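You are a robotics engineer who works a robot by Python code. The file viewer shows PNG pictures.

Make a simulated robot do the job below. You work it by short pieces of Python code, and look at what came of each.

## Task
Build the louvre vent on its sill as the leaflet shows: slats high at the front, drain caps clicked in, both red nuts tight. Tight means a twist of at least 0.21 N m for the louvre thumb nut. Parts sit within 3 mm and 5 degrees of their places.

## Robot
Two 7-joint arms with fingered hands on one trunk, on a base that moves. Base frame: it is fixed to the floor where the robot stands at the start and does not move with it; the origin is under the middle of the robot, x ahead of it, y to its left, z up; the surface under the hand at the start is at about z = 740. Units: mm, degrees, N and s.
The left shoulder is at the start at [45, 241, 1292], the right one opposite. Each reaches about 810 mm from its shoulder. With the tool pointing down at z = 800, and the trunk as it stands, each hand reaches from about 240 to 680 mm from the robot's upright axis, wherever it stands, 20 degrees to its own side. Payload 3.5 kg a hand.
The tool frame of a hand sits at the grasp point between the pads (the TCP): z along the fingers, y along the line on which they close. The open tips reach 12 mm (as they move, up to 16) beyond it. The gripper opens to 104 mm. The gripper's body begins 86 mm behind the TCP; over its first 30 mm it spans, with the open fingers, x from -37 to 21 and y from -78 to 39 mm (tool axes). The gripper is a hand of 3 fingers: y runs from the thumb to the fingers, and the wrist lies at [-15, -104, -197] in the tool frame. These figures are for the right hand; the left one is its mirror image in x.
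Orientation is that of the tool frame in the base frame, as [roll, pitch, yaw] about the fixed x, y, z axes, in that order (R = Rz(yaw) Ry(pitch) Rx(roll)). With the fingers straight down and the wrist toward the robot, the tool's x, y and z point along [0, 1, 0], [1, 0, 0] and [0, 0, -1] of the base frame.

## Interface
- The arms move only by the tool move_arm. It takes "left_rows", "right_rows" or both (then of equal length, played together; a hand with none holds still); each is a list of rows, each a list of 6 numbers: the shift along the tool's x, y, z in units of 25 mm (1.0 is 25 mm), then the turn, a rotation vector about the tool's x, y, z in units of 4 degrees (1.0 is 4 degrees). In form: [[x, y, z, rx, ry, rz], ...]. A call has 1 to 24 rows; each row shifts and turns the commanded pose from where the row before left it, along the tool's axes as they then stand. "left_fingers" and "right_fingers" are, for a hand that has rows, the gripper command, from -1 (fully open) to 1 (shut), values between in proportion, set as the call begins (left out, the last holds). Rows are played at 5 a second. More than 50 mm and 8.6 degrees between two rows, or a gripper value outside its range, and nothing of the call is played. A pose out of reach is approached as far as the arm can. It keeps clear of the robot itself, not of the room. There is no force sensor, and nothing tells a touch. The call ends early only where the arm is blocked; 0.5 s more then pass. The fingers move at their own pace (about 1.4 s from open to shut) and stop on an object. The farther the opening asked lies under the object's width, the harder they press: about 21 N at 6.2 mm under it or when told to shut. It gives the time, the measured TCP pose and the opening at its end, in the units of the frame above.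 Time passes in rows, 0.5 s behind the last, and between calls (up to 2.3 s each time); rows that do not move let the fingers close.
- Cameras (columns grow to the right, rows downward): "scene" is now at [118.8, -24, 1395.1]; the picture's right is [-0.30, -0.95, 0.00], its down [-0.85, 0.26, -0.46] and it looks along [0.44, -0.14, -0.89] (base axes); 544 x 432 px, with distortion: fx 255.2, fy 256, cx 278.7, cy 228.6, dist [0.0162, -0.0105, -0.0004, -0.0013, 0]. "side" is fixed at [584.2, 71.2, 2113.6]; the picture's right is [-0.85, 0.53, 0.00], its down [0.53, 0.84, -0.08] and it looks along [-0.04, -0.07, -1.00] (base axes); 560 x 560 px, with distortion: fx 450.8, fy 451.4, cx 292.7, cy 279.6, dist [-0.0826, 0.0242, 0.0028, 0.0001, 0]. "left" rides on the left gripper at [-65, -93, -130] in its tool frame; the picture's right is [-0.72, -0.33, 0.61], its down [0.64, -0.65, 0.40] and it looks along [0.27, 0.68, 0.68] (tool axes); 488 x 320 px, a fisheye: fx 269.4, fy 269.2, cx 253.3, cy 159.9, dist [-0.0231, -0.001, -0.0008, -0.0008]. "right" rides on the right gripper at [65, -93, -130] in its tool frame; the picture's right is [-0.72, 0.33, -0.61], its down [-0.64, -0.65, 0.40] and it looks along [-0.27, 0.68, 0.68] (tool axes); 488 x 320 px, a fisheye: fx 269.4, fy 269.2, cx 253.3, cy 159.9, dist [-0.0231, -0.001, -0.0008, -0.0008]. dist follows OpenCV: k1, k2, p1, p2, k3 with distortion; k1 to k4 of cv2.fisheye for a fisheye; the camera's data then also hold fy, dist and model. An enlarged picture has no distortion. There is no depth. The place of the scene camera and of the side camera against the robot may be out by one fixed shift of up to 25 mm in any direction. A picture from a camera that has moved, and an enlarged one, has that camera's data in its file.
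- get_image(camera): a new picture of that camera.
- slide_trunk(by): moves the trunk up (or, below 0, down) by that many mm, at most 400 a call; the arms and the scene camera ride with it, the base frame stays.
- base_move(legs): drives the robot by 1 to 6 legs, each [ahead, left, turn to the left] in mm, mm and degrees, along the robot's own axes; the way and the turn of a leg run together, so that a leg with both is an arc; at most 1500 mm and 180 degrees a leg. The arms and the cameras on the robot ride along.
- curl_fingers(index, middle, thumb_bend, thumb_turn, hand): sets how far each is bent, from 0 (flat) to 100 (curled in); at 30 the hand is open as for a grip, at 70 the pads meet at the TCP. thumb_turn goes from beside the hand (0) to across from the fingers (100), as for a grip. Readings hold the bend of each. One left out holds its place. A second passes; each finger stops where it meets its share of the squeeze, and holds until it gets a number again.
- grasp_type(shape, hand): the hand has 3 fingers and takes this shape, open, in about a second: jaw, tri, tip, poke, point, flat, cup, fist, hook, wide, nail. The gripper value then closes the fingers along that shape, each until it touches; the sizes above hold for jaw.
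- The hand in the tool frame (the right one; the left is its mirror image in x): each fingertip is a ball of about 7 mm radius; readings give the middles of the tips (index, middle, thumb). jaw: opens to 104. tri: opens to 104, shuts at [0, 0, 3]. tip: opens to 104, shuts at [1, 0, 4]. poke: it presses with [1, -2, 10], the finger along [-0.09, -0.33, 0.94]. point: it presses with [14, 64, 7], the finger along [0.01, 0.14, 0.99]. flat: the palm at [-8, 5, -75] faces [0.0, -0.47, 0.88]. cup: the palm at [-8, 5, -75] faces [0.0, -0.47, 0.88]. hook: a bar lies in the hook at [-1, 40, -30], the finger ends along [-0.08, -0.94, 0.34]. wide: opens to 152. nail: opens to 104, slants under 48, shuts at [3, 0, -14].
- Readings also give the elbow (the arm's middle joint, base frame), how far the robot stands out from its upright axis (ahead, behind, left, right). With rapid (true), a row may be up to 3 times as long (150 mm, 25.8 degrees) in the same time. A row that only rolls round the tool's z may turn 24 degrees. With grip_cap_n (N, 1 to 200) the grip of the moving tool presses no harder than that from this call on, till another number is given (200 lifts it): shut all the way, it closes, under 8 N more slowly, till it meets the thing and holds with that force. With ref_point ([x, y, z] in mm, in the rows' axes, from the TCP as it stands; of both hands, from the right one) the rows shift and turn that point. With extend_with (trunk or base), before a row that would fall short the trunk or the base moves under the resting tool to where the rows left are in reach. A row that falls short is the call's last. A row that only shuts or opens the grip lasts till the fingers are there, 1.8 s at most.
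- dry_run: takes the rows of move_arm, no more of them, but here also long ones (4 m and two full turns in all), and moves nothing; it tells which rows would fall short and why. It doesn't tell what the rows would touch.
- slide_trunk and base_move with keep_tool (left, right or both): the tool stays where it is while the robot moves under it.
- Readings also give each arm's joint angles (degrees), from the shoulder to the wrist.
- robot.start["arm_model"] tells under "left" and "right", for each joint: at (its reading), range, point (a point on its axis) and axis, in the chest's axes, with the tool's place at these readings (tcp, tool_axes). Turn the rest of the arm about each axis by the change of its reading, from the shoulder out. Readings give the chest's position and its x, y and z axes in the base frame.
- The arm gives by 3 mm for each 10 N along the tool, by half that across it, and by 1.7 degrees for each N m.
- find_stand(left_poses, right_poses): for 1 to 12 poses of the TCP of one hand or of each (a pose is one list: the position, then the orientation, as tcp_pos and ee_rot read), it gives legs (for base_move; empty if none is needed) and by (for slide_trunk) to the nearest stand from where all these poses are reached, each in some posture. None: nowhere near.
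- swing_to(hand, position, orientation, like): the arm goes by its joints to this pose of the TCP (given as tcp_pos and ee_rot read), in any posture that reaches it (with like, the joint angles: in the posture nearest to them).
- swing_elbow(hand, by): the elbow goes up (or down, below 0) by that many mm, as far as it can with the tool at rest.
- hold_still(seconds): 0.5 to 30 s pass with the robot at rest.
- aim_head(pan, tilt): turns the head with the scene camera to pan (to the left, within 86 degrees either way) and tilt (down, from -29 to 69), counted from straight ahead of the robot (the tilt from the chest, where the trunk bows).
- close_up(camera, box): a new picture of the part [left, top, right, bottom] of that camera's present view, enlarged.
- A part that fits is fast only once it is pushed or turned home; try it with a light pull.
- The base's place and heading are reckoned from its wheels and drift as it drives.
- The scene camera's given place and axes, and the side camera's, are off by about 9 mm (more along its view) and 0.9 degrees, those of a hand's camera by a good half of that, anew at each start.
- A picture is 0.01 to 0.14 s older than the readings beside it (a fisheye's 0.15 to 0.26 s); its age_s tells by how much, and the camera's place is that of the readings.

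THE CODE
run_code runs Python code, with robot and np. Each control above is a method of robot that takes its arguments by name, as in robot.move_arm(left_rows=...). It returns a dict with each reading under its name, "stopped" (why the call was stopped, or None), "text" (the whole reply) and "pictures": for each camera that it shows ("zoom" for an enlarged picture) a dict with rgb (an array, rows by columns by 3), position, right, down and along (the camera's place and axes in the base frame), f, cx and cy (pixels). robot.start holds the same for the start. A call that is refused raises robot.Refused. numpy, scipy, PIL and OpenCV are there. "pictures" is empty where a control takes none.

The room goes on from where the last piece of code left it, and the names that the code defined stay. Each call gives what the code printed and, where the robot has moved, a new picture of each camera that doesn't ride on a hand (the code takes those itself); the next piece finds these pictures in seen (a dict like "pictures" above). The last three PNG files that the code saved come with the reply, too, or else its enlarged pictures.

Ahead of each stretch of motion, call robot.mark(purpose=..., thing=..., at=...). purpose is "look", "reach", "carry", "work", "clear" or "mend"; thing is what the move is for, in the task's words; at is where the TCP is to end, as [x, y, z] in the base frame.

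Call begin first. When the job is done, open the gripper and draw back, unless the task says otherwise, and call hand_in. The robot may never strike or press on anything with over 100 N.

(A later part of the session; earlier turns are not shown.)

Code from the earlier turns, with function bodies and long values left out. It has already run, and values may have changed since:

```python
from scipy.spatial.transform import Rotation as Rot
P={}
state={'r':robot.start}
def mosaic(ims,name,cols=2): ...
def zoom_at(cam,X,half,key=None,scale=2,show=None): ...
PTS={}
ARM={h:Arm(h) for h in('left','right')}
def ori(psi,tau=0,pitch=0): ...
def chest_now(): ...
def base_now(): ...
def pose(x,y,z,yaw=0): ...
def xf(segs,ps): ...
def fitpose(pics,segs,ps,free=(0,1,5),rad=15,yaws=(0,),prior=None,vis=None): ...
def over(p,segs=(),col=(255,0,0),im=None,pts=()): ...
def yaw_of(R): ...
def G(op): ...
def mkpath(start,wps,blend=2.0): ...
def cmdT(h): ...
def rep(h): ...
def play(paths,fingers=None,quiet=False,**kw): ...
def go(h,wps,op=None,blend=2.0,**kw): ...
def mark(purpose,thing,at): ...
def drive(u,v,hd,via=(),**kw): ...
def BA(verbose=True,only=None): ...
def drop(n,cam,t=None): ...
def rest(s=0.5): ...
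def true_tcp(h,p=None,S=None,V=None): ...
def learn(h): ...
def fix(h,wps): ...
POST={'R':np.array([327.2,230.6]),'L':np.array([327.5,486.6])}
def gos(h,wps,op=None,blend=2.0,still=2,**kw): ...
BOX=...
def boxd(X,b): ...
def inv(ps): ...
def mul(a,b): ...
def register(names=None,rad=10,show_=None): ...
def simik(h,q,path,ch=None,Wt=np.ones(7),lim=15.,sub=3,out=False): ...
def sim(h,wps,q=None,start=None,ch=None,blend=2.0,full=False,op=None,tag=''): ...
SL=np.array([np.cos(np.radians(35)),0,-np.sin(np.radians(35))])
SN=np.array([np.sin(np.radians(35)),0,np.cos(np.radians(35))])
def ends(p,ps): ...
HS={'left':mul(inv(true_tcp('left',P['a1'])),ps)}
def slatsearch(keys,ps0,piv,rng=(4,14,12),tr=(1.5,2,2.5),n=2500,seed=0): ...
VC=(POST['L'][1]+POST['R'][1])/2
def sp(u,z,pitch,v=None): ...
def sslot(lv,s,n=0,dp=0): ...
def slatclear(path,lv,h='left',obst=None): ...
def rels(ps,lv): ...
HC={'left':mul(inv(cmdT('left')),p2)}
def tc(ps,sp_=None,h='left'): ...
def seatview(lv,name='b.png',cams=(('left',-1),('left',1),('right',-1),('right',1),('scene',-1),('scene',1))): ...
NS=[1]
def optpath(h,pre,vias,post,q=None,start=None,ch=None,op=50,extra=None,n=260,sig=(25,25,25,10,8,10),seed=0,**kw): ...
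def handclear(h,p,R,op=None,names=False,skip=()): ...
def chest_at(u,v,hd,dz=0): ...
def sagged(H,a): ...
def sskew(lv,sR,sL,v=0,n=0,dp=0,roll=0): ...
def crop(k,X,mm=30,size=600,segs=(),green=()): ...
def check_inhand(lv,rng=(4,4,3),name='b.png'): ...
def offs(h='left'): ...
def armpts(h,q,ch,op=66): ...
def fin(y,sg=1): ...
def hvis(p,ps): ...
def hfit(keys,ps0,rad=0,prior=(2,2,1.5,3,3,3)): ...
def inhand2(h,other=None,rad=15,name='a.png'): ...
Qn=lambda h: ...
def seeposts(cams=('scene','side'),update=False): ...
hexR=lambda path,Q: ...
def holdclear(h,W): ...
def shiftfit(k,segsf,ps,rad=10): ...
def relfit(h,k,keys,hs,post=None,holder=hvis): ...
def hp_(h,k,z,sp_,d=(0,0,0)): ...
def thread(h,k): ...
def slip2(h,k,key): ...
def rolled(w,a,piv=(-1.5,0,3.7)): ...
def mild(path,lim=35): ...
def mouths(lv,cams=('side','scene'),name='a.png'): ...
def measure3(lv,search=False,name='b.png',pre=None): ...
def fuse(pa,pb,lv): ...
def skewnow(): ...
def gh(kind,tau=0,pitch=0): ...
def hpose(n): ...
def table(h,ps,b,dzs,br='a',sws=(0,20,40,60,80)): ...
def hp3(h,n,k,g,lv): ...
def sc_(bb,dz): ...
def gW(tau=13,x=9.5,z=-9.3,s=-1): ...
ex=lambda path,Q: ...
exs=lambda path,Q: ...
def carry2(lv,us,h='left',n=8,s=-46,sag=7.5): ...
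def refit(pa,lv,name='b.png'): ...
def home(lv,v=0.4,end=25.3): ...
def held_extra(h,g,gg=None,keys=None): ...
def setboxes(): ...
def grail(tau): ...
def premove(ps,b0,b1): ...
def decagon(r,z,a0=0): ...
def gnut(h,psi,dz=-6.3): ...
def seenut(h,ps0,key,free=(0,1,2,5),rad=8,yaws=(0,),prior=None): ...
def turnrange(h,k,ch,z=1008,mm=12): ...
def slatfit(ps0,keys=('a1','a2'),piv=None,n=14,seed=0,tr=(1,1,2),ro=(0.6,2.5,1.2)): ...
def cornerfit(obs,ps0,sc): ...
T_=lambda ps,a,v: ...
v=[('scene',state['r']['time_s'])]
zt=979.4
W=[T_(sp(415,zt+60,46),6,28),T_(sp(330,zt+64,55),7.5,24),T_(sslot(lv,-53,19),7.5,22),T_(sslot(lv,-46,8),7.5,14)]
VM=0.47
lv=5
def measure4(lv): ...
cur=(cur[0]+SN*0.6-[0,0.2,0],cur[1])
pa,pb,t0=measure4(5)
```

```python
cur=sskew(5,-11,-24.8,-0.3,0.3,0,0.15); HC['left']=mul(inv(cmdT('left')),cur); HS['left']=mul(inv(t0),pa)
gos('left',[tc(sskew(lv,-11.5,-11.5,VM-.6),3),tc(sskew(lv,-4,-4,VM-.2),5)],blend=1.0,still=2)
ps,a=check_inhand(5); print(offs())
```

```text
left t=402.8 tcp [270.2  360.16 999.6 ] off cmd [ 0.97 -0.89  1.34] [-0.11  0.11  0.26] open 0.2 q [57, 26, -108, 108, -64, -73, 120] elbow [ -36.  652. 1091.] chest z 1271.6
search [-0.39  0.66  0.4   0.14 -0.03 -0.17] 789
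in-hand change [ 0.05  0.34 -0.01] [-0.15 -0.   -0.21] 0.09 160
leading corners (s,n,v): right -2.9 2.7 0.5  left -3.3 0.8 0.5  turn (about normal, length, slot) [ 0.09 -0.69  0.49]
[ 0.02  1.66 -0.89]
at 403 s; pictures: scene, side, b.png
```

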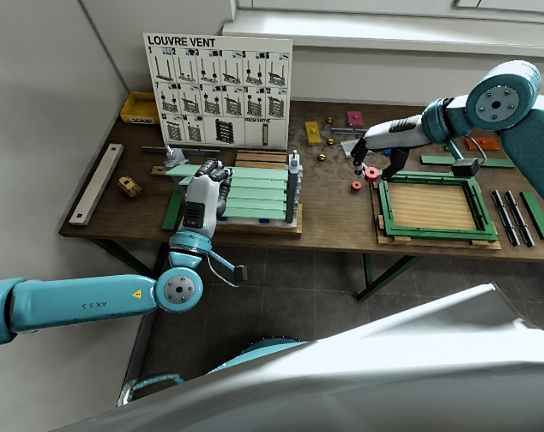

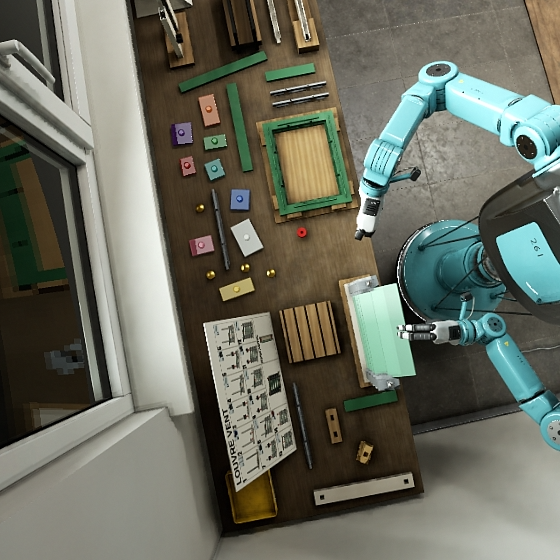

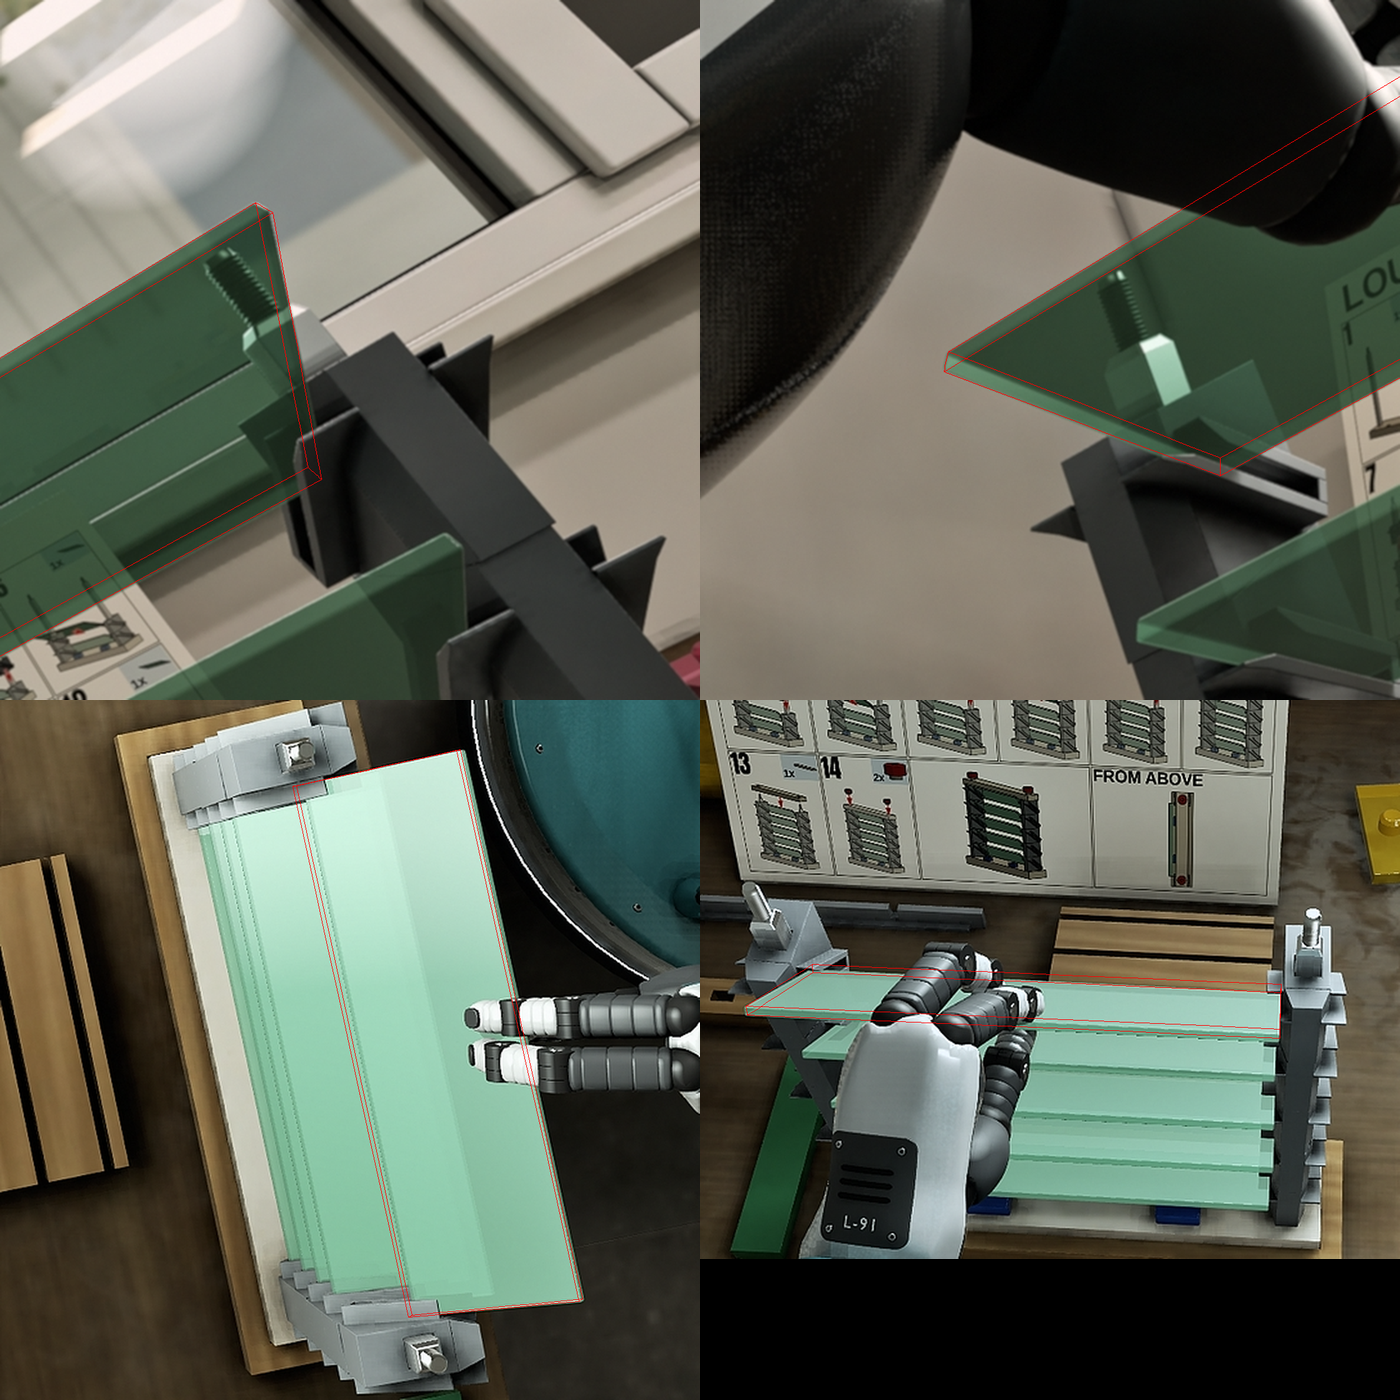

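```python
HS['left']=mul(inv(true_tcp('left',P['a1'])),ps)
cur=mul(cmdT('left'),HC['left']); HC['left']=mul(inv(cmdT('left')),(cur[0]+SN*0.8,cur[1]))
home(5,0.5,end=24.6); seatview(5,cams=(('left',-1),('left',1),('side',-1),('side',1),('scene',-1),('scene',1)));
```

```text
left t=404.1 tcp [282.95 359.14 987.7 ] off cmd [-0.56 -2.14  0.42] [-0.11  0.11  0.26] open 0.2 q [57, 25, -107, 103, -64, -72, 123] elbow [ -33.  641. 1089.] chest z 1271.6
search [ 0.3   0.57 -1.1   0.48 -0.74  0.38] 725
in hand [ 0.08  0.1  -0.16] [-0.09  0.08 -0.02]
[-0.7   0.03 -2.14]
left t=405.6 tcp [293.92 361.19 983.1 ] off cmd [ 1.73 -0.09  1.9 ] [-0.11  0.11  0.26] open 0.2 q [57, 24, -107, 100, -64, -70, 125] elbow [ -33.  638. 1088.] chest z 1271.6
[ 0.33  2.55 -0.09]
search [ 0.21  0.67 -0.82  0.1  -0.65  0.07] 700
in hand [ 0.77 -0.16 -1.09] [-0.24  0.43 -0.28]
at 406 s; pictures: scene, side, b.png
```

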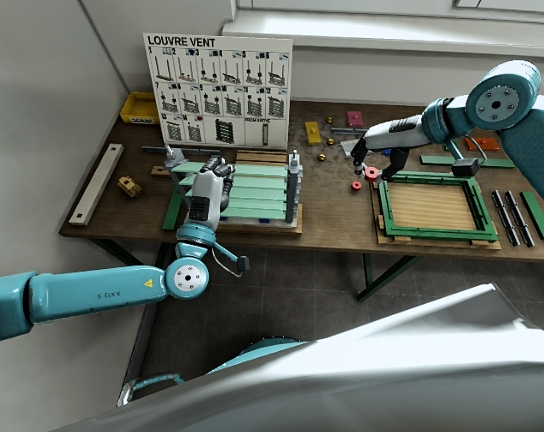

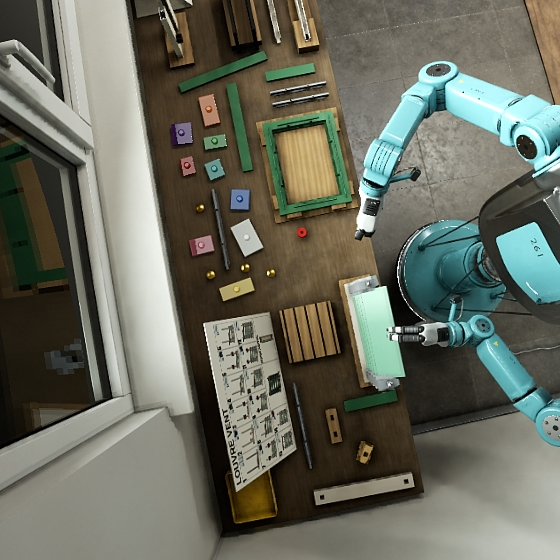

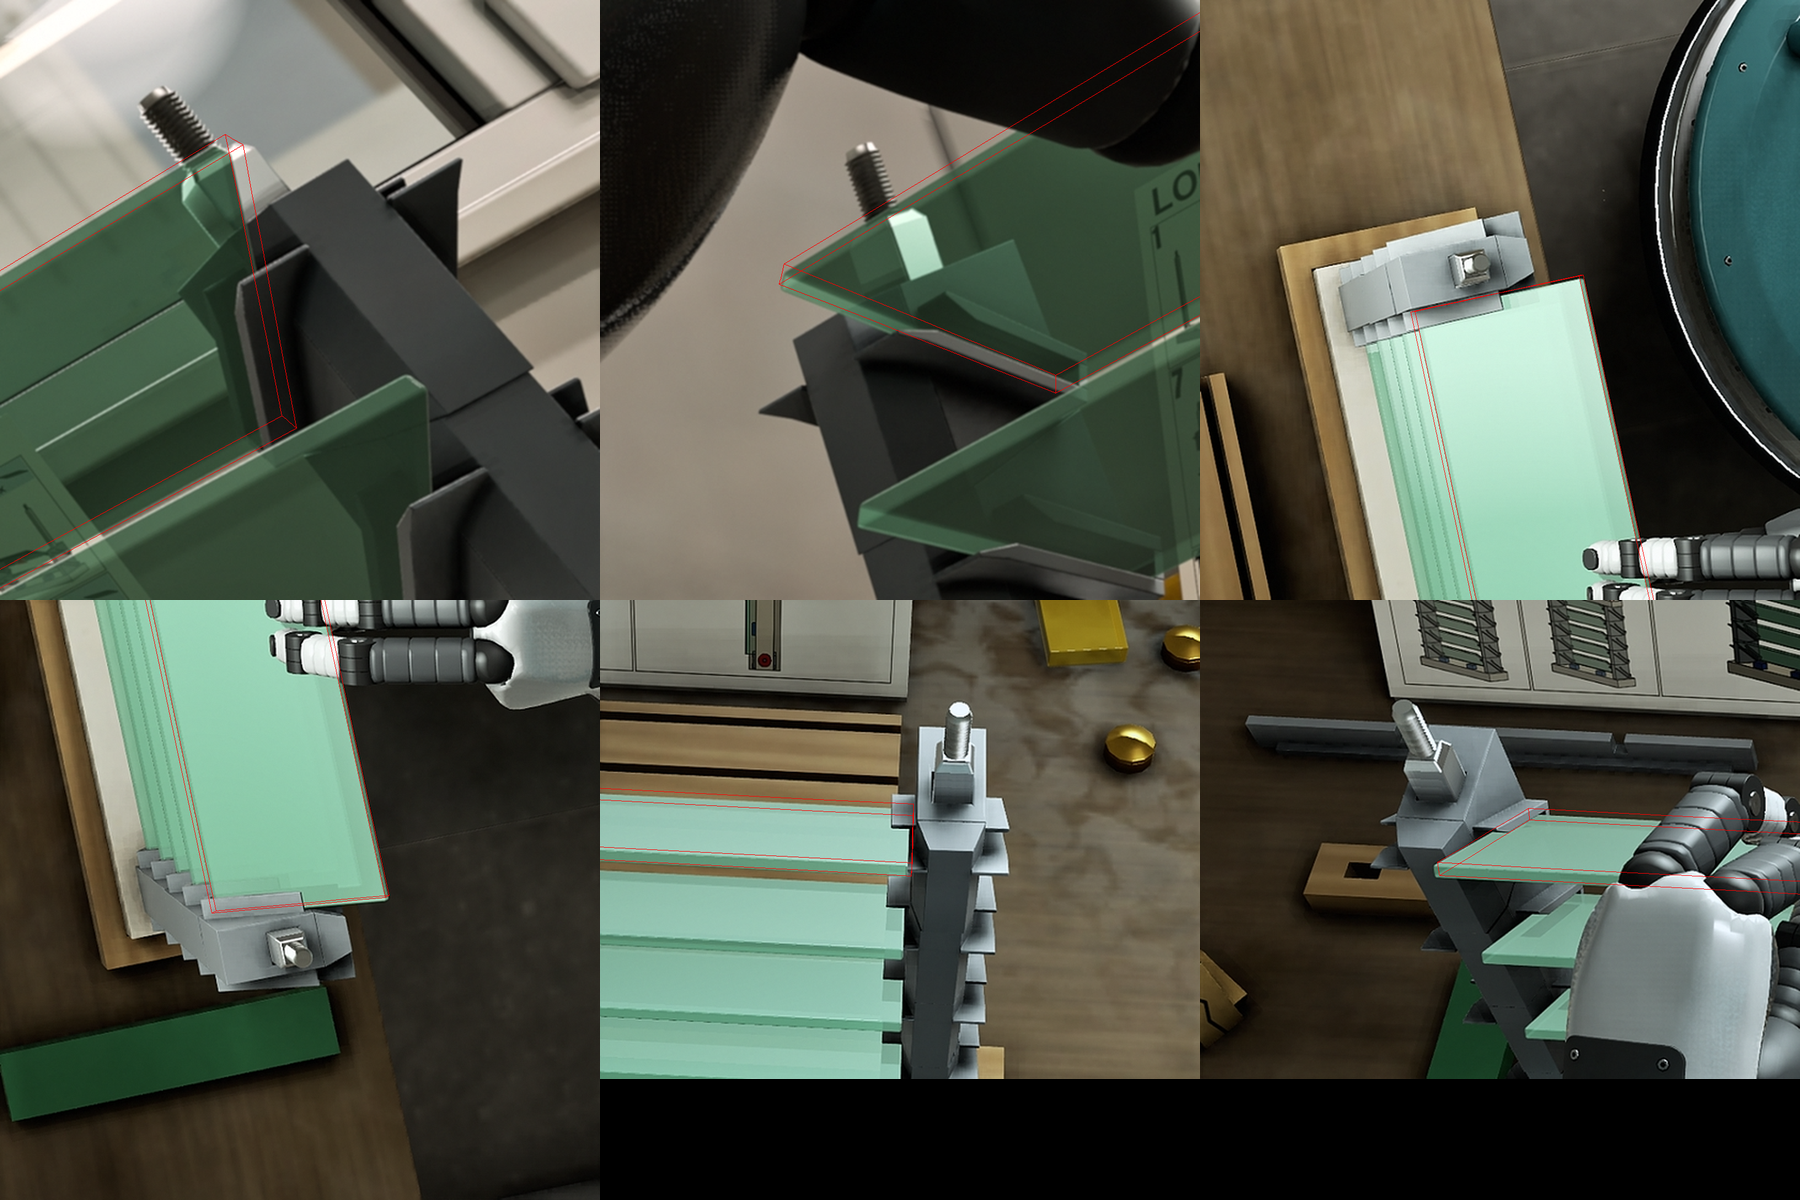

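```python
NS[0]=5; setboxes(); b=base_now(); dzn=state['r']['chest position'][2]-1293.3
print(PTS['rN'],PTS['rF']); RC=(PTS['rN']+PTS['rF'])/2; RY=np.degrees(np.arctan2(*(PTS['rF']-PTS['rN'])[1::-1])); print(RC,RY)
def grail(tau,z=-8.):
    R=ori(90,tau); return np.array([0,0,z])-R@[1.2,0,3.6],R
for S in ((15,255,20),(0,255,15),(-15,255,12)):
    for tau in (0,8,14):
        pk=mul(pose(*RC,RY),grail(tau)); print(S,tau,handclear('left',*pk,54,True),end=' '); table('left',pk,S,(dzn,),sws=(20,60))
for tau in (0,8,14): print('place',tau,end=' '); table('left',mul(pose(327,VC,1000,-90),grail(tau)),b,(dzn,),sws=(20,50,80))
# wall position from the left hand's earlier picture and the side camera
zoom_at('side',(426,850,750),70,'h3',2); segs=[(np.array([300,v,z]),np.array([560,v,z])) for v,z in ((875,740.),(893,740.),(893,850.))]
over('h3',segs).resize((900,900)).save('a.png')
```

```text
[298.65 822.99 755.67] [554.51 817.07 755.67]
[426.58 820.03 755.67] -1.326106357982796
(15, 255, 20) 0 {'wall': 14} -21.700000000000045 578 [49, 10, -17, 26, -20, -60, 85] m24 p125 | [54, 16, -57, 26, 14, -60, 96] m24 p139
(15, 255, 20) 8 {'wall': 14, 'Ht': 29} -21.700000000000045 560 [39, 13, -15, 44, -18, -60, 87] m36 p141 | [47, 24, -55, 44, 11, -61, 104] m42 p161
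(15, 255, 20) 14 {'wall': 14, 'Ht': 28} -21.700000000000045 549 [34, 14, -13, 51, -17, -57, 89] m37 p149 | [43, 28, -53, 51, 8, -58, 110] m49 p169
(0, 255, 15) 0 {'wall': 14} -21.700000000000045 572 [44, 14, -14, 33, -18, -63, 85] m31 p129 | [51, 23, -55, 33, 14, -63, 98] m31 p147
(0, 255, 15) 8 {'wall': 14, 'Ht': 29} -21.700000000000045 555 [36, 17, -12, 47, -16, -61, 87] m40 p143 | [44, 30, -52, 47, 11, -62, 105] m45 p164
(0, 255, 15) 14 {'wall': 14, 'Ht': 28} -21.700000000000045 544 [31, 18, -10, 53, -16, -58, 90] m41 p151 | [40, 33, -50, 53, 8, -59, 111] m51 p171
(-15, 255, 12) 0 {'wall': 14} -21.700000000000045 574 [45, 16, -13, 31, -17, -62, 85] m29 p129 | [51, 25, -54, 31, 16, -63, 98] m29 p145
(-15, 255, 12) 8 {'wall': 14, 'Ht': 29} -21.700000000000045 556 [35, 18, -10, 46, -16, -61, 88] m41 p144 | [44, 31, -51, 46, 12, -62, 106] m44 p164
(-15, 255, 12) 14 {'wall': 14, 'Ht': 28} -21.700000000000045 545 [30, 19, -8, 53, -15, -58, 90] m42 p152 | [39, 34, -49, 53, 9, -59, 112] m51 p171
place 0 -21.700000000000045 449 [40, -15, -33, 91, -3, -92, 17] m8 p181 | [53, 0, -52, 91, 17, -89, 37] m23 p177 | [72, 9, -77, 91, 37, -79, 58] m32 p181
place 8 -21.700000000000045 444 [40, -11, -31, 92, 6, -90, 20] m12 p168 | [52, 3, -51, 92, 24, -84, 40] m26 p167 | [72, 13, -77, 92, 41, -71, 60] m36 p170
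place 14 -21.700000000000045 442 [39, -9, -30, 93, 13, -87, 22] m14 p158 | [52, 6, -50, 93, 29, -80, 41] m29 p158 | [72, 16, -77, 93, 45, -65, 61] m39 p159
at 406 s; pictures: a.png
```

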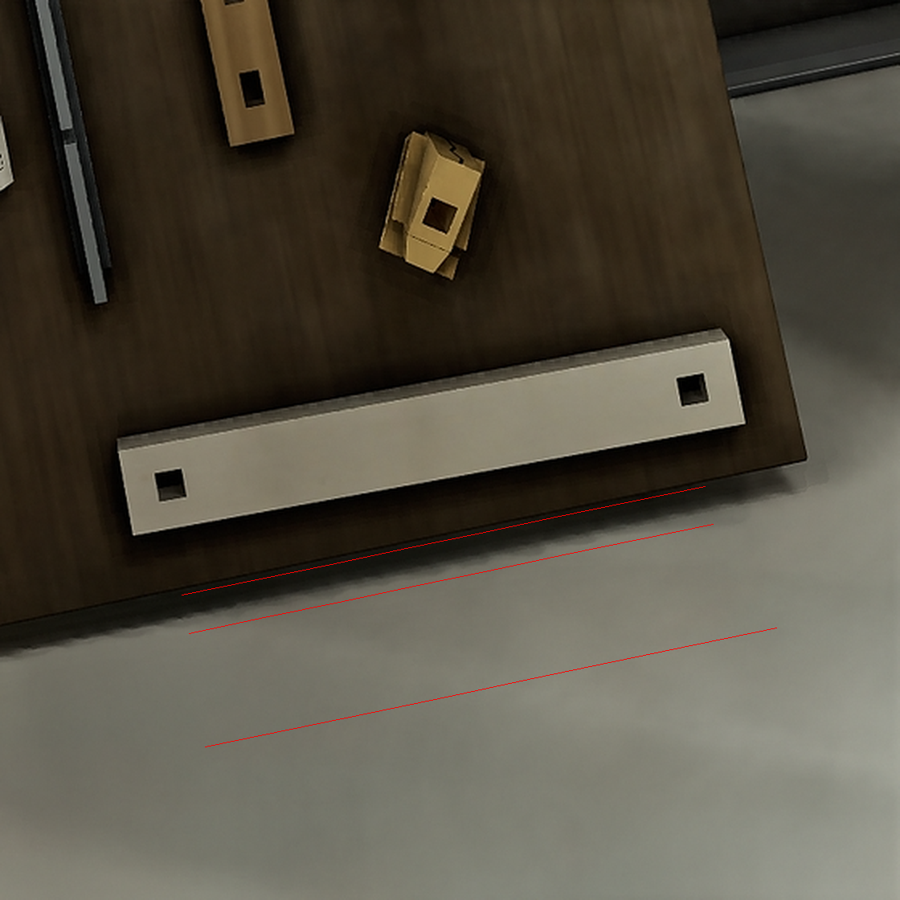

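```python
S8=(15,258,15); gRl=grail(4,-6.0); pkL=mul(pose(*RC,RY),gRl); postL=(pkL[0]+[-5,-32,62],pkL[1]); parkL=premove(postL,b,S8); print(parkL[0]); table('left',pkL,S8,(dzn,),sws=(20,60))
c,Rc=cmdT('left'); st=(c-SL*55,Rc); q0=simik('left',state['r']['left_joint angles'],mkpath((c,Rc),[(*st,22)],1.0)); ch=chest_now(); cand=[]
for sd,v in enumerate(([(205,590,945,50,20,40)],[(220,500,985,25,15,52),(195,680,890,65,10,22)])):
    W,qe=optpath('left',[],v,[(*parkL,38)],q=q0,start=st,op=54,n=240,seed=sd,sig=(15,15,15,8,6,8)); cand.append(W); sim('left',W,q=q0,start=st,op=54)
qR=np.array(state['r']['right_joint angles']); worst={}
for a in np.linspace(0,1,11):
    ch_=chest_at(*(b+(np.array(S8)-b)*a),dzn)
    for h,q in (('left',qe),('right',qR)):
        A=armpts(h,q,ch_,54); d={k:(boxd(A[:,:3],bx)-A[:,3]).min() for k,bx in BOX.items()}; d.update({'post'+k:(boxd(A[:,:3],((POST[k][0]-6,POST[k][1]-6,769),(POST[k][0]+6,POST[k][1]+6,1012)))-A[:,3]).min() for k in POST}); d['Ht']=(boxd(A[:,:3],((372,682,739),(432,742,782)))-A[:,3]).min()
        for k,v in d.items():
            if v<70: worst[h,k]=min(worst.get((h,k),99),round(v))
print(worst)
```

```text
[186.6  796.16 815.34]
-21.700000000000045 550 [34, 17, -11, 50, -17, -66, 84] m40 p140 | [44, 30, -52, 50, 12, -67, 103] m48 p165
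left score 5.9 {'m': 28, 'q6': 76, 'post': 202, 'torso': 78, 'wall': 97, 'hand': 22, 'err': 0, 'rows': 16, 'jump': 9} vias [[213, 578, 921, 55, 34, 42]] q [55, 43, -75, 73, 28, -79, 117] 239
 left 16 rows; margin 28 (j6) min|q6| 76 err 0.0 {'louvre': 22} q [55, 43, -75, 73, 28, -79, 117] elbow [ -92.  713. 1122.]
left score 5.9 {'m': 26, 'q6': 76, 'post': 203, 'torso': 77, 'wall': 91, 'hand': 27, 'err': 0, 'rows': 16, 'jump': 9} vias [[228, 501, 973, 32, 17, 56], [200, 693, 858, 59, 11, 17]] q [55, 43, -76, 73, 29, -79, 117] 239
 left 16 rows; margin 26 (j6) min|q6| 76 err 0.0 {'louvre': 27} q [55, 43, -76, 73, 29, -79, 117] elbow [ -91.  713. 1122.]
{('left', 'wall'): 35, ('left', 'Ht'): 22}
at 406 s; pictures: none, as the robot has not moved
```

```python
parkL=(parkL[0]+[0,-4,10],parkL[1]); WL=[(np.array([220,505,980.]),ori(30,17,54)),(np.array([198,690,875.]),ori(62,11,19)),(*parkL,38)]; sim('left',WL,q=q0,start=st,op=54)
mark('clear','slat',st[0])
play({'left':[(c,Rc)]*2+mkpath((c,Rc),[(*st,22)],1.0)},{'left':G(24)})
mark('reach','head rail',pkL[0])
go('left',WL,op=54); state['op']=54
seatview(5,'b.png',cams=(('side',-1),('side',1),('scene',-1),('scene',1)))
S7b=base_now(); drive(*S8); rest(0.5)
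for h in ARM: rep(h)
```

```text
left 16 rows; margin 23 (j4) min|q6| 76 err 0.0 {} q [55, 44, -74, 76, 28, -81, 117] elbow [ -94.  715. 1124.]
left t=408.2 tcp [ 246.74  359.55 1014.6 ] off cmd [-0.4  -1.72  1.86] [-0.03  0.    0.48] open 24.2 q [57, 29, -108, 114, -64, -75, 116] elbow [ -46.  659. 1089.] chest z 1271.6
left t=411.8 tcp [188.13 791.05 825.4 ] off cmd [ 1.53 -1.11  0.06] [-0.29 -0.12  0.3 ] open 52.1 q [54, 43, -74, 75, 28, -81, 116] elbow [ -94.  713. 1124.] chest z 1271.8
legs [[188.1, -33.3, -4.9]] stopped None base [ 14.53 255.81  14.58] stand 8
left t=414.2 tcp [423.01 784.2  825.6 ] off cmd [0.28 0.1  0.2 ] [0. 0. 0.] open 52.1 q [54, 44, -74, 75, 28, -81, 116] elbow [ 132.  731. 1125.] chest z 1272.8
right t=414.2 tcp [472.88  63.79 984.4 ] off cmd [0.09 0.03 0.2 ] [0. 0. 0.] open 18.7 q [6, 54, 2, 123, 71, -75, -16] elbow [ 217. -192. 1096.] chest z 1272.8
at 414 s; pictures: scene, side, b.png
```

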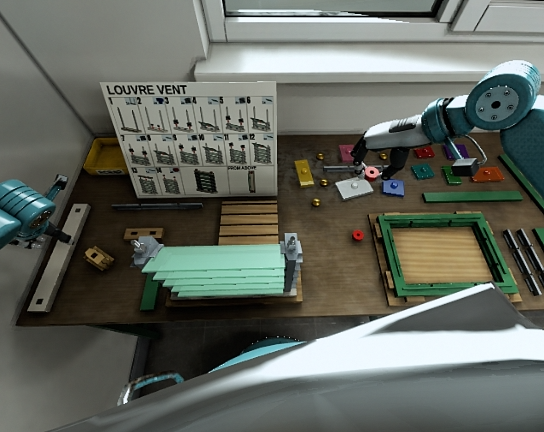

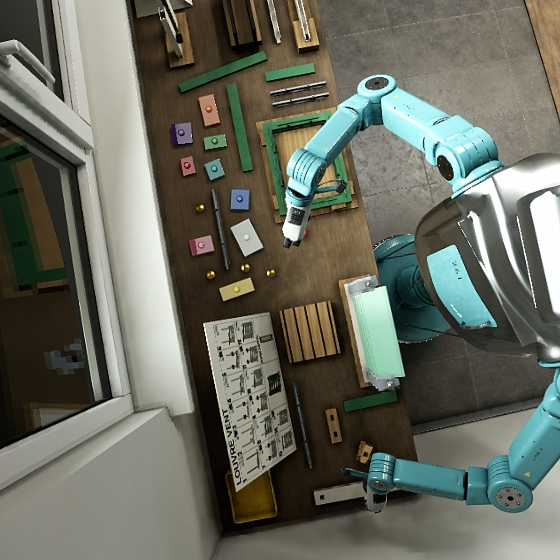

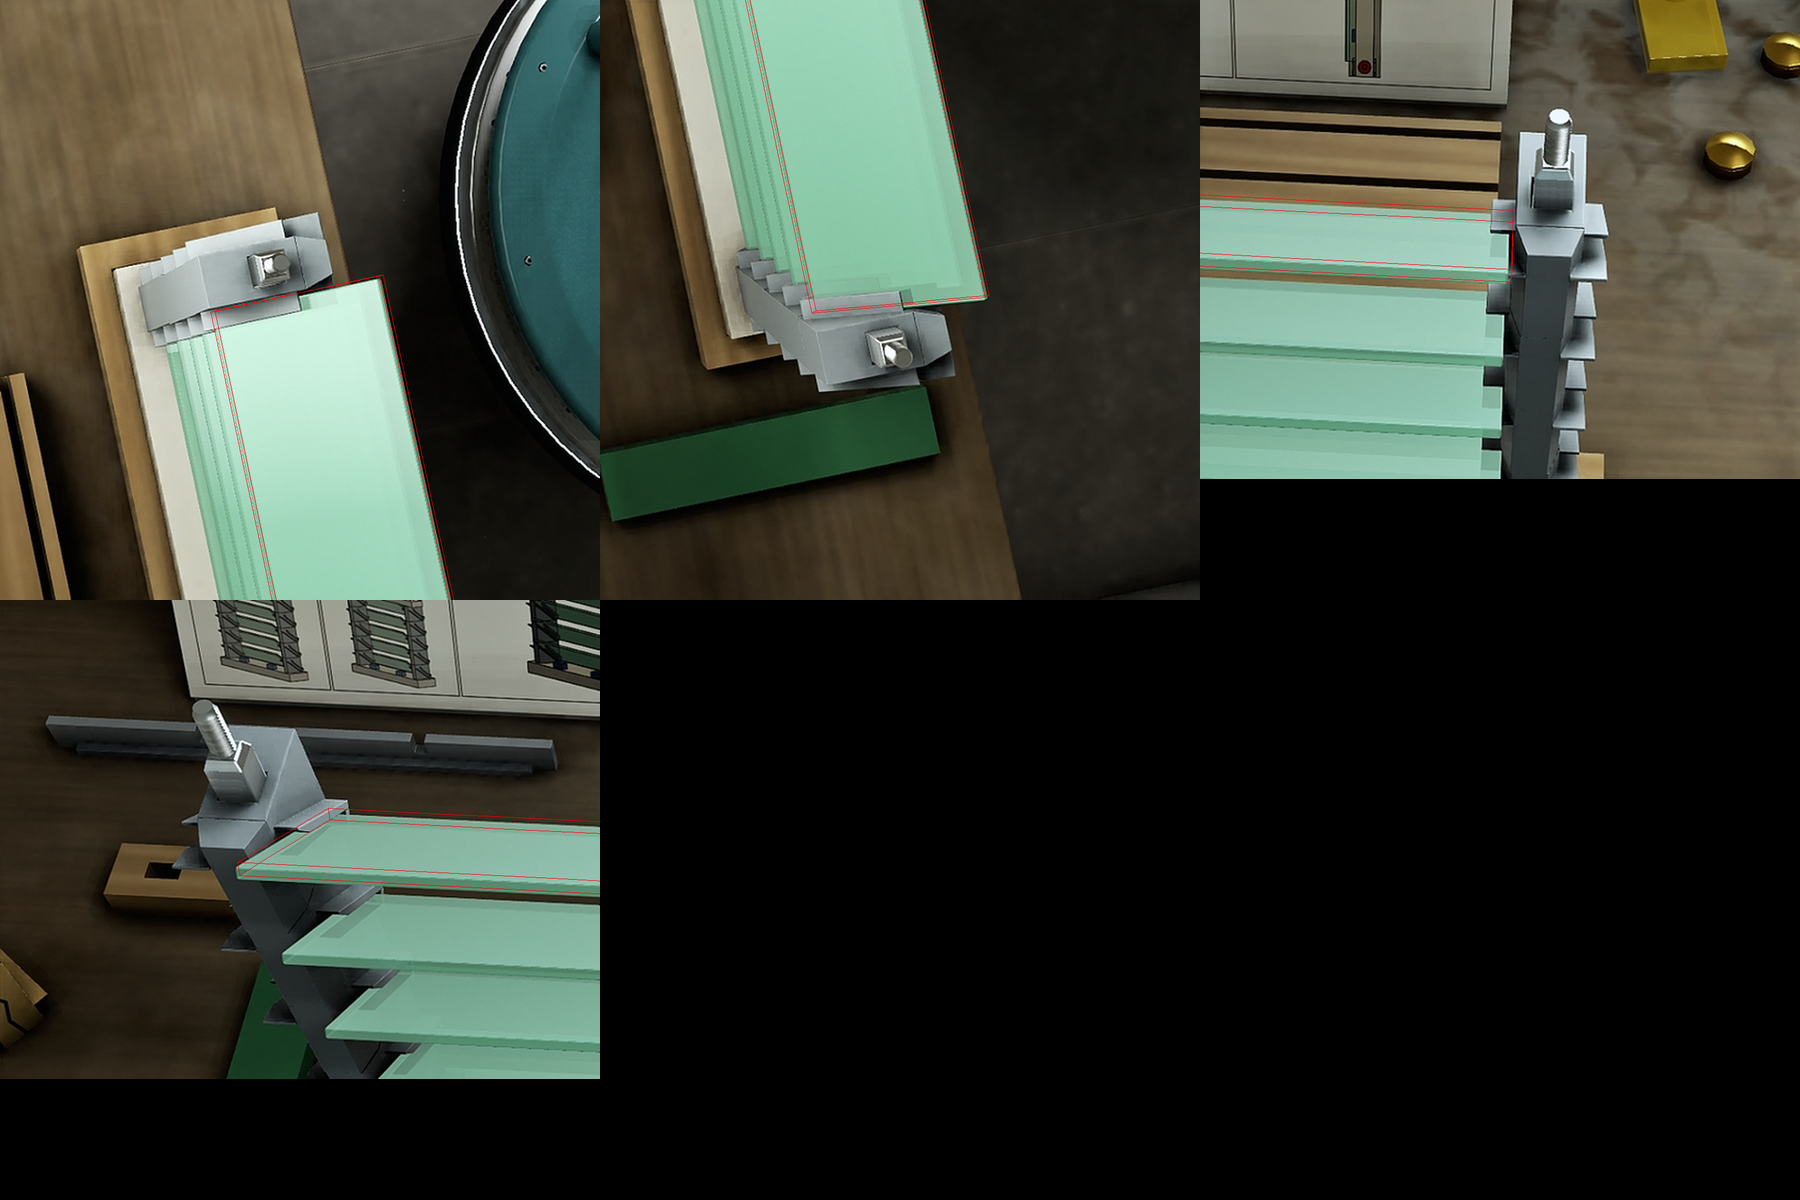

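```python
register(['rN','rF','Ht','sgNL','sgNR','bNR','bFR'],rad=8,show_='c.png')
def rect_(x0,x1,y0,y1,z=0.):
    V=[np.array(v,float) for v in((x0,y0,z),(x1,y0,z),(x1,y1,z),(x0,y1,z),(x0,y0,z))]; return list(zip(V[:-1],V[1:]))
def rail(a=149,w=20,hh=6.6): return rect_(-a,a,-w,w)+rect_(128-hh,128+hh,-hh,hh)+rect_(-128-hh,-128+hh,-hh,hh)
pR0=pose(*RC,RY)
for k,cam,x in (('r1','side',-128),('r2','side',128),('r3','scene',-128),('r4','scene',128),('r5','left',128),('r6','left',-128)): zoom_at(cam,pR0[0]+pR0[1]@[x,0,0],{'side':47,'scene':46,'left':60}[cam],k,2)
for a in (148,149,150,151):
    for w in (19.5,20,20.5):
        ps,e,c=fitpose(['r1','r2','r3','r4'],rail(a,w),pR0,free=(0,1,5),rad=0); print(a,w,round(e,3),c,(ps[0]-RC).round(2),end=' | ')
    print()
mosaic([crop(k,pR0[0]+pR0[1]@[x,0,0],42,600,segs=xf(rail(150,20),pR0)) for k,x in(('r1',-128),('r3',-128),('r6',-128),('r2',128),('r4',128),('r5',128))],'a.png',3)
```

```text
scene {'rN': ([-1.8, -0.6], np.float64(28.8), 'ok'), 'rF': ([-1.9, -1.5], np.float64(23.2), 'ok'), 'Ht': ([-1.6, -2.0], np.float64(11.3), 'ok')}
scene {'sgNL': ([-0.1, 1.0], np.float64(16.5), 'ok'), 'sgNR': ([-0.7, 1.2], np.float64(13.8), 'ok'), 'bNR': ([-1.4, 1.2], np.float64(20.9), 'ok'), 'bFR': ([1.8, 0.5], np.float64(1.3), 'BAD')}
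stand 8 [2.52 3.78 0.28]
('scene', 414.2) [ 0.    0.    0.1  -0.06 -0.04  0.  ]
rms 0.39 []
base [ 17.64 256.44  14.73]
148 19.5 0.501 453 [-0.09  0.09  0.  ] | 148 20 0.128 450 [-0.08 -0.    0.  ] | 148 20.5 0.446 448 [-0.08  0.06  0.  ] | 
149 19.5 0.515 467 [0.03 0.09 0.  ] | 149 20 0.142 472 [ 0.03 -0.01  0.  ] | 149 20.5 0.488 469 [ 0.05 -0.02  0.  ] | 
150 19.5 0.466 498 [-0.09  0.18  0.  ] | 150 20 0.139 503 [-0.09  0.01  0.  ] | 150 20.5 0.507 504 [-0.08 -0.06  0.  ] | 
151 19.5 0.527 496 [-0.74  0.16  0.  ] | 151 20 0.166 497 [-0.73  0.03  0.  ] | 151 20.5 0.516 501 [-0.7   0.05  0.  ] |
at 414 s; pictures: c.png, a.png
```

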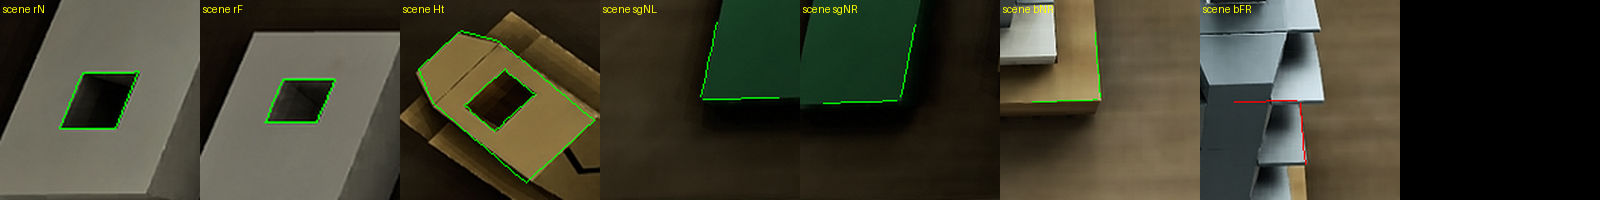

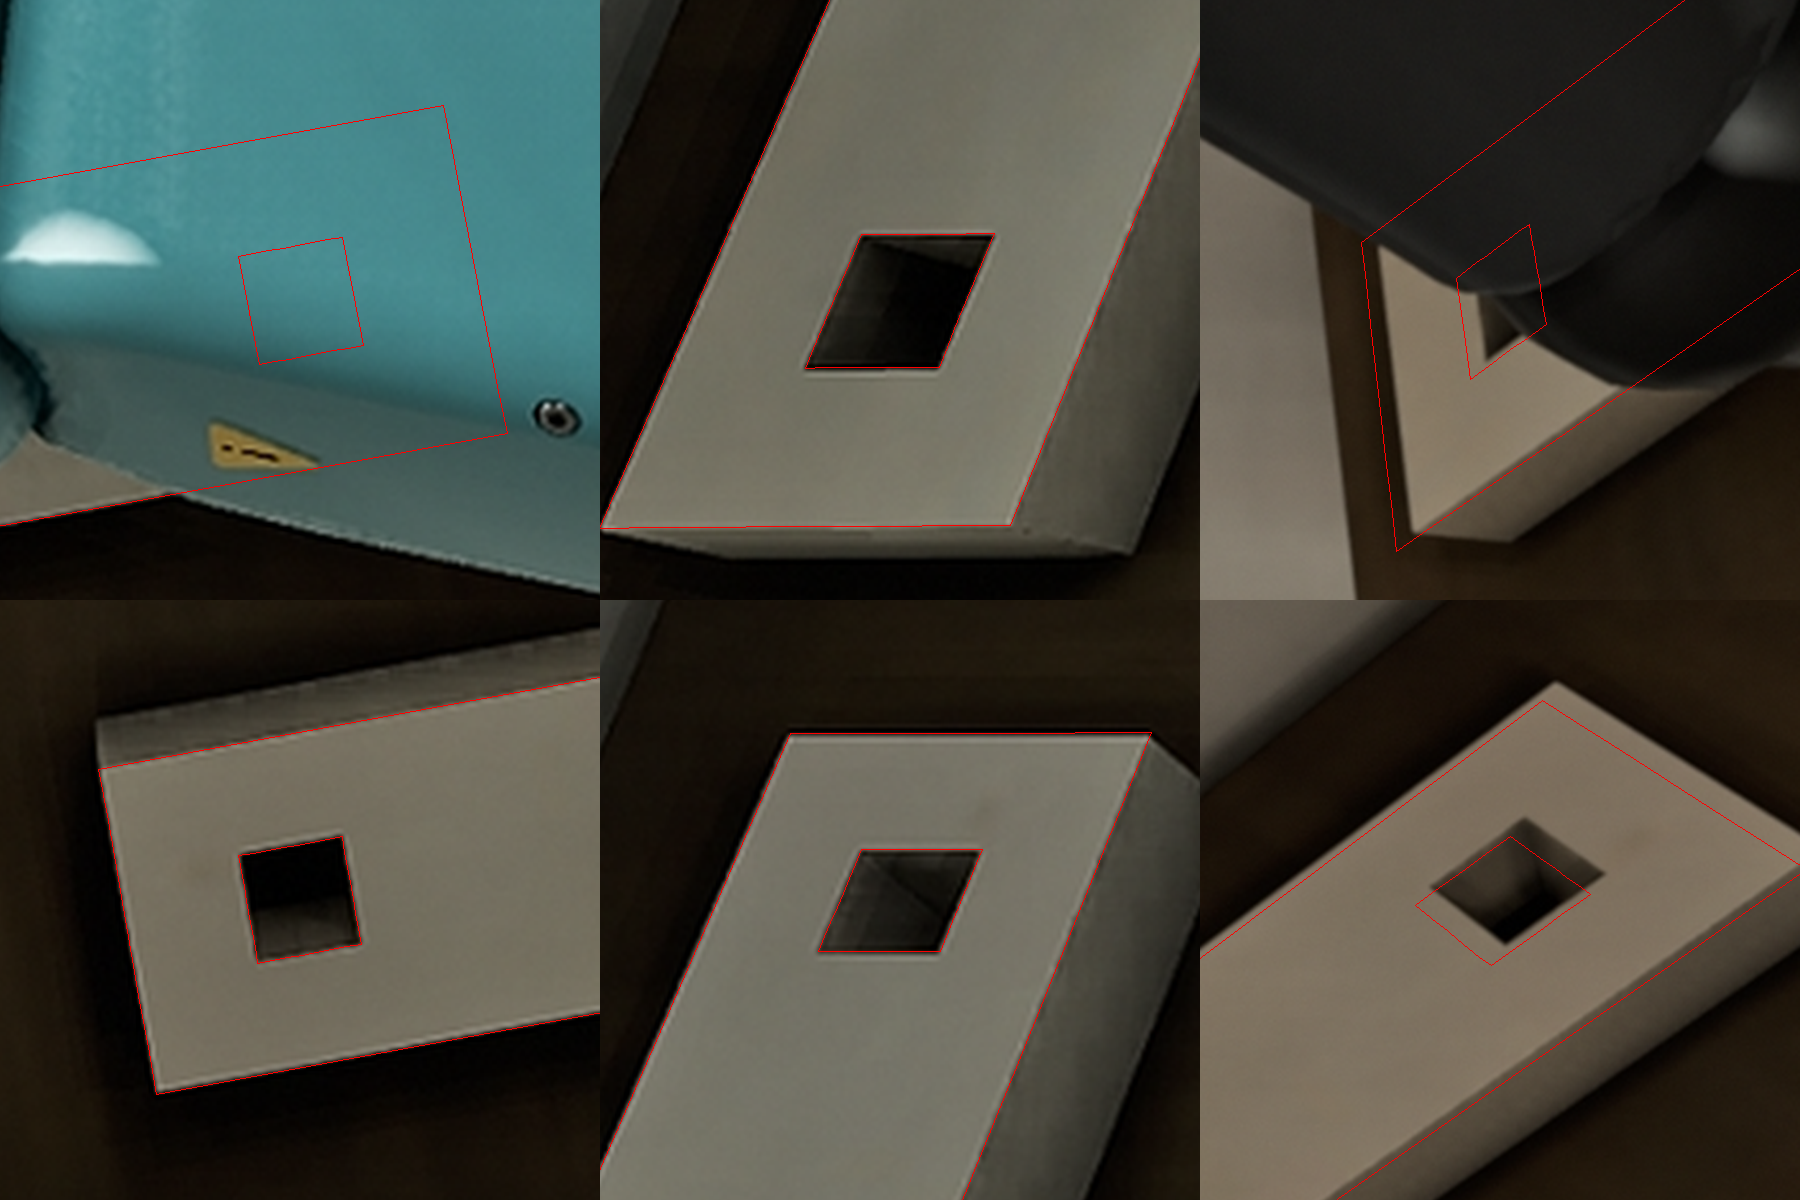

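```python
RAIL=rail(150,20); RVIS=RAIL+[(np.array([-150,-20,-16.]),np.array([150,-20,-16.]))]
zoom_at('left',pR0[0]+[30,0,0],110,'r7',2)
psr,e,c=fitpose(['r5','r6'],RAIL,(pR0[0]+[3.5,0,0],pR0[1]),free=(0,1,2,5),rad=14,prior=(3,3,1,0.5)); print(psr[0]-RC,yaw_of(psr[1])-RY,e,c)
learn('left'); mosaic([crop(k,psr[0]+psr[1]@[x,0,0],42,600,segs=xf(RVIS,psr)) for k,x in(('r6',-128),('r5',128))]+[over('r7',xf(RVIS,psr)).resize((600,600))],'a.png',3)
```

```text
[2.86 0.75 0.19] 0.06935298083369301 0.12177460166655005 262
left true-cmd [ 0.48 -0.65  0.12] [-0.01 -0.04 -0.03]
at 414 s; pictures: a.png
```

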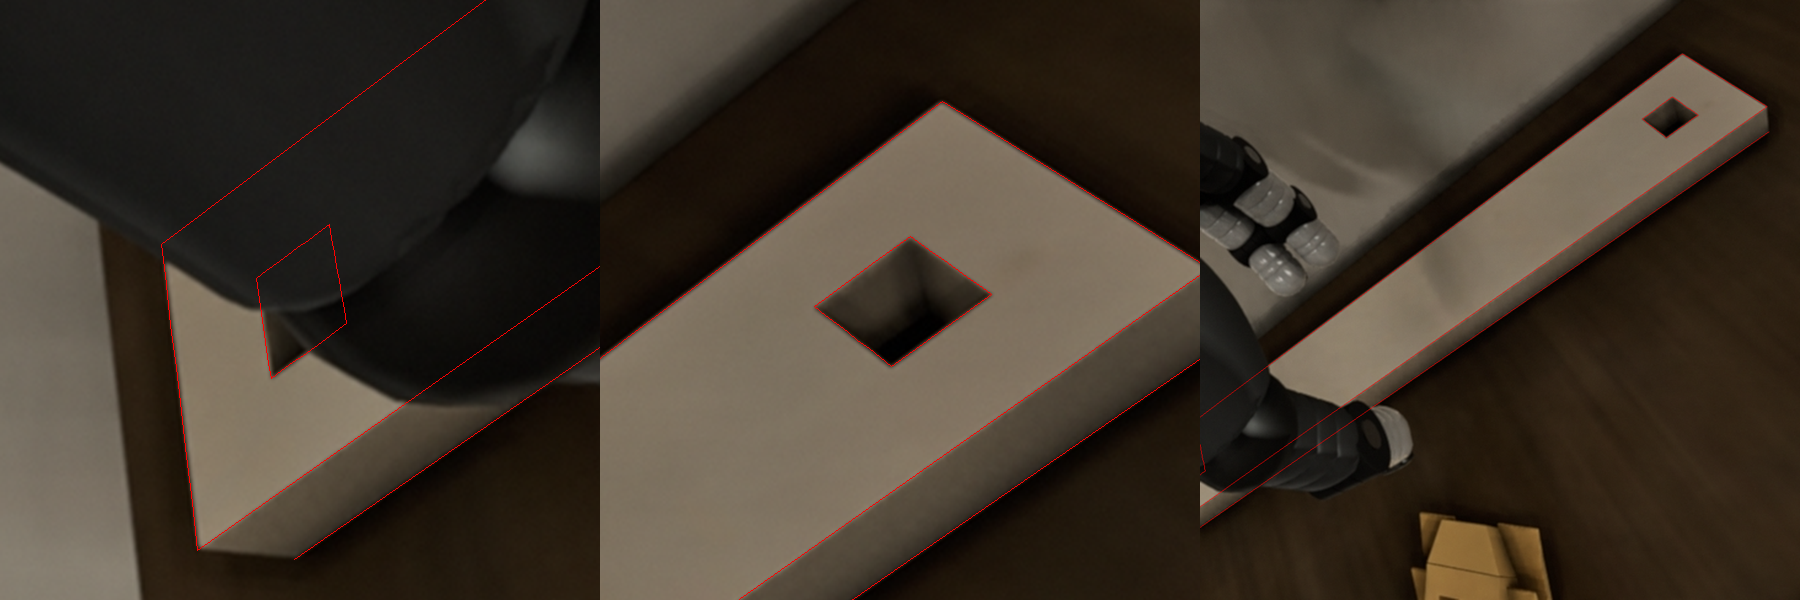

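```python
pkL=mul(psr,gRl); wL=fix('left',[(pkL[0]+[0,-3,26],pkL[1],25),(pkL[0]+[0,0,14],pkL[1],14),(*pkL,8)]); sim('left',wL,op=52)
mark('reach','head rail',pkL[0]); gos('left',wL,still=1,blend=1.5)
def seerail(ps0,free=(0,1,2,3,4,5),rad=6,prior=(2,2,1.5,2,1,1),name='a.png'):
    for k,x,hf in (('r5',120,60),('r6',-120,60),('r7',35,80)): zoom_at('left',ps0[0]+ps0[1]@[x,0,0],hf,k,2)
    ps,e,c=fitpose(['r5','r6','r7'],RVIS,ps0,free=free,rad=rad,prior=prior); t=true_tcp('left',P['r5']); T=mul(inv(ps),t)
    print('rail moved',ps[0]-ps0[0],Rot.from_matrix(ps0[1].T@ps[1]).as_rotvec(degrees=True),round(e,2),c,'tips',[(T[0]+T[1]@x).round(1) for x in np.array(state['r']['left_fingertips'])])
    mosaic([over(k,xf(RVIS,ps)).resize((600,600)) for k in('r6','r7','r5')],name,3); return ps,t,T
ps,t,T=seerail(psr,free=(0,1,2,5),prior=(2,2,1.5,0.5))
```

```text
left 7 rows; margin 35 (j6) min|q6| 63 err 0.0 {'Ht': 27, 'wall': 13} q [52, 33, -75, 48, 27, -63, 111] elbow [ 163.  691. 1097.]
left t=415.8 tcp [430.04 820.16 752.9 ] off cmd [ 0.13 -1.25 -0.51] [-0.22 -0.14  0.24] open 52.1 q [52, 34, -73, 49, 26, -64, 111] elbow [ 159.  693. 1097.] chest z 1272.8
rail moved [ 0.55 -0.78 -2.28] [ 0.    0.   -0.05] 0.09 745 tips [array([ 5.6, 32.8, -4.9]), array([-11.6,  34.3,  -6.5]), array([ -0.5, -34.3,  -4.3])]
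at 416 s; pictures: scene, side, a.png
```

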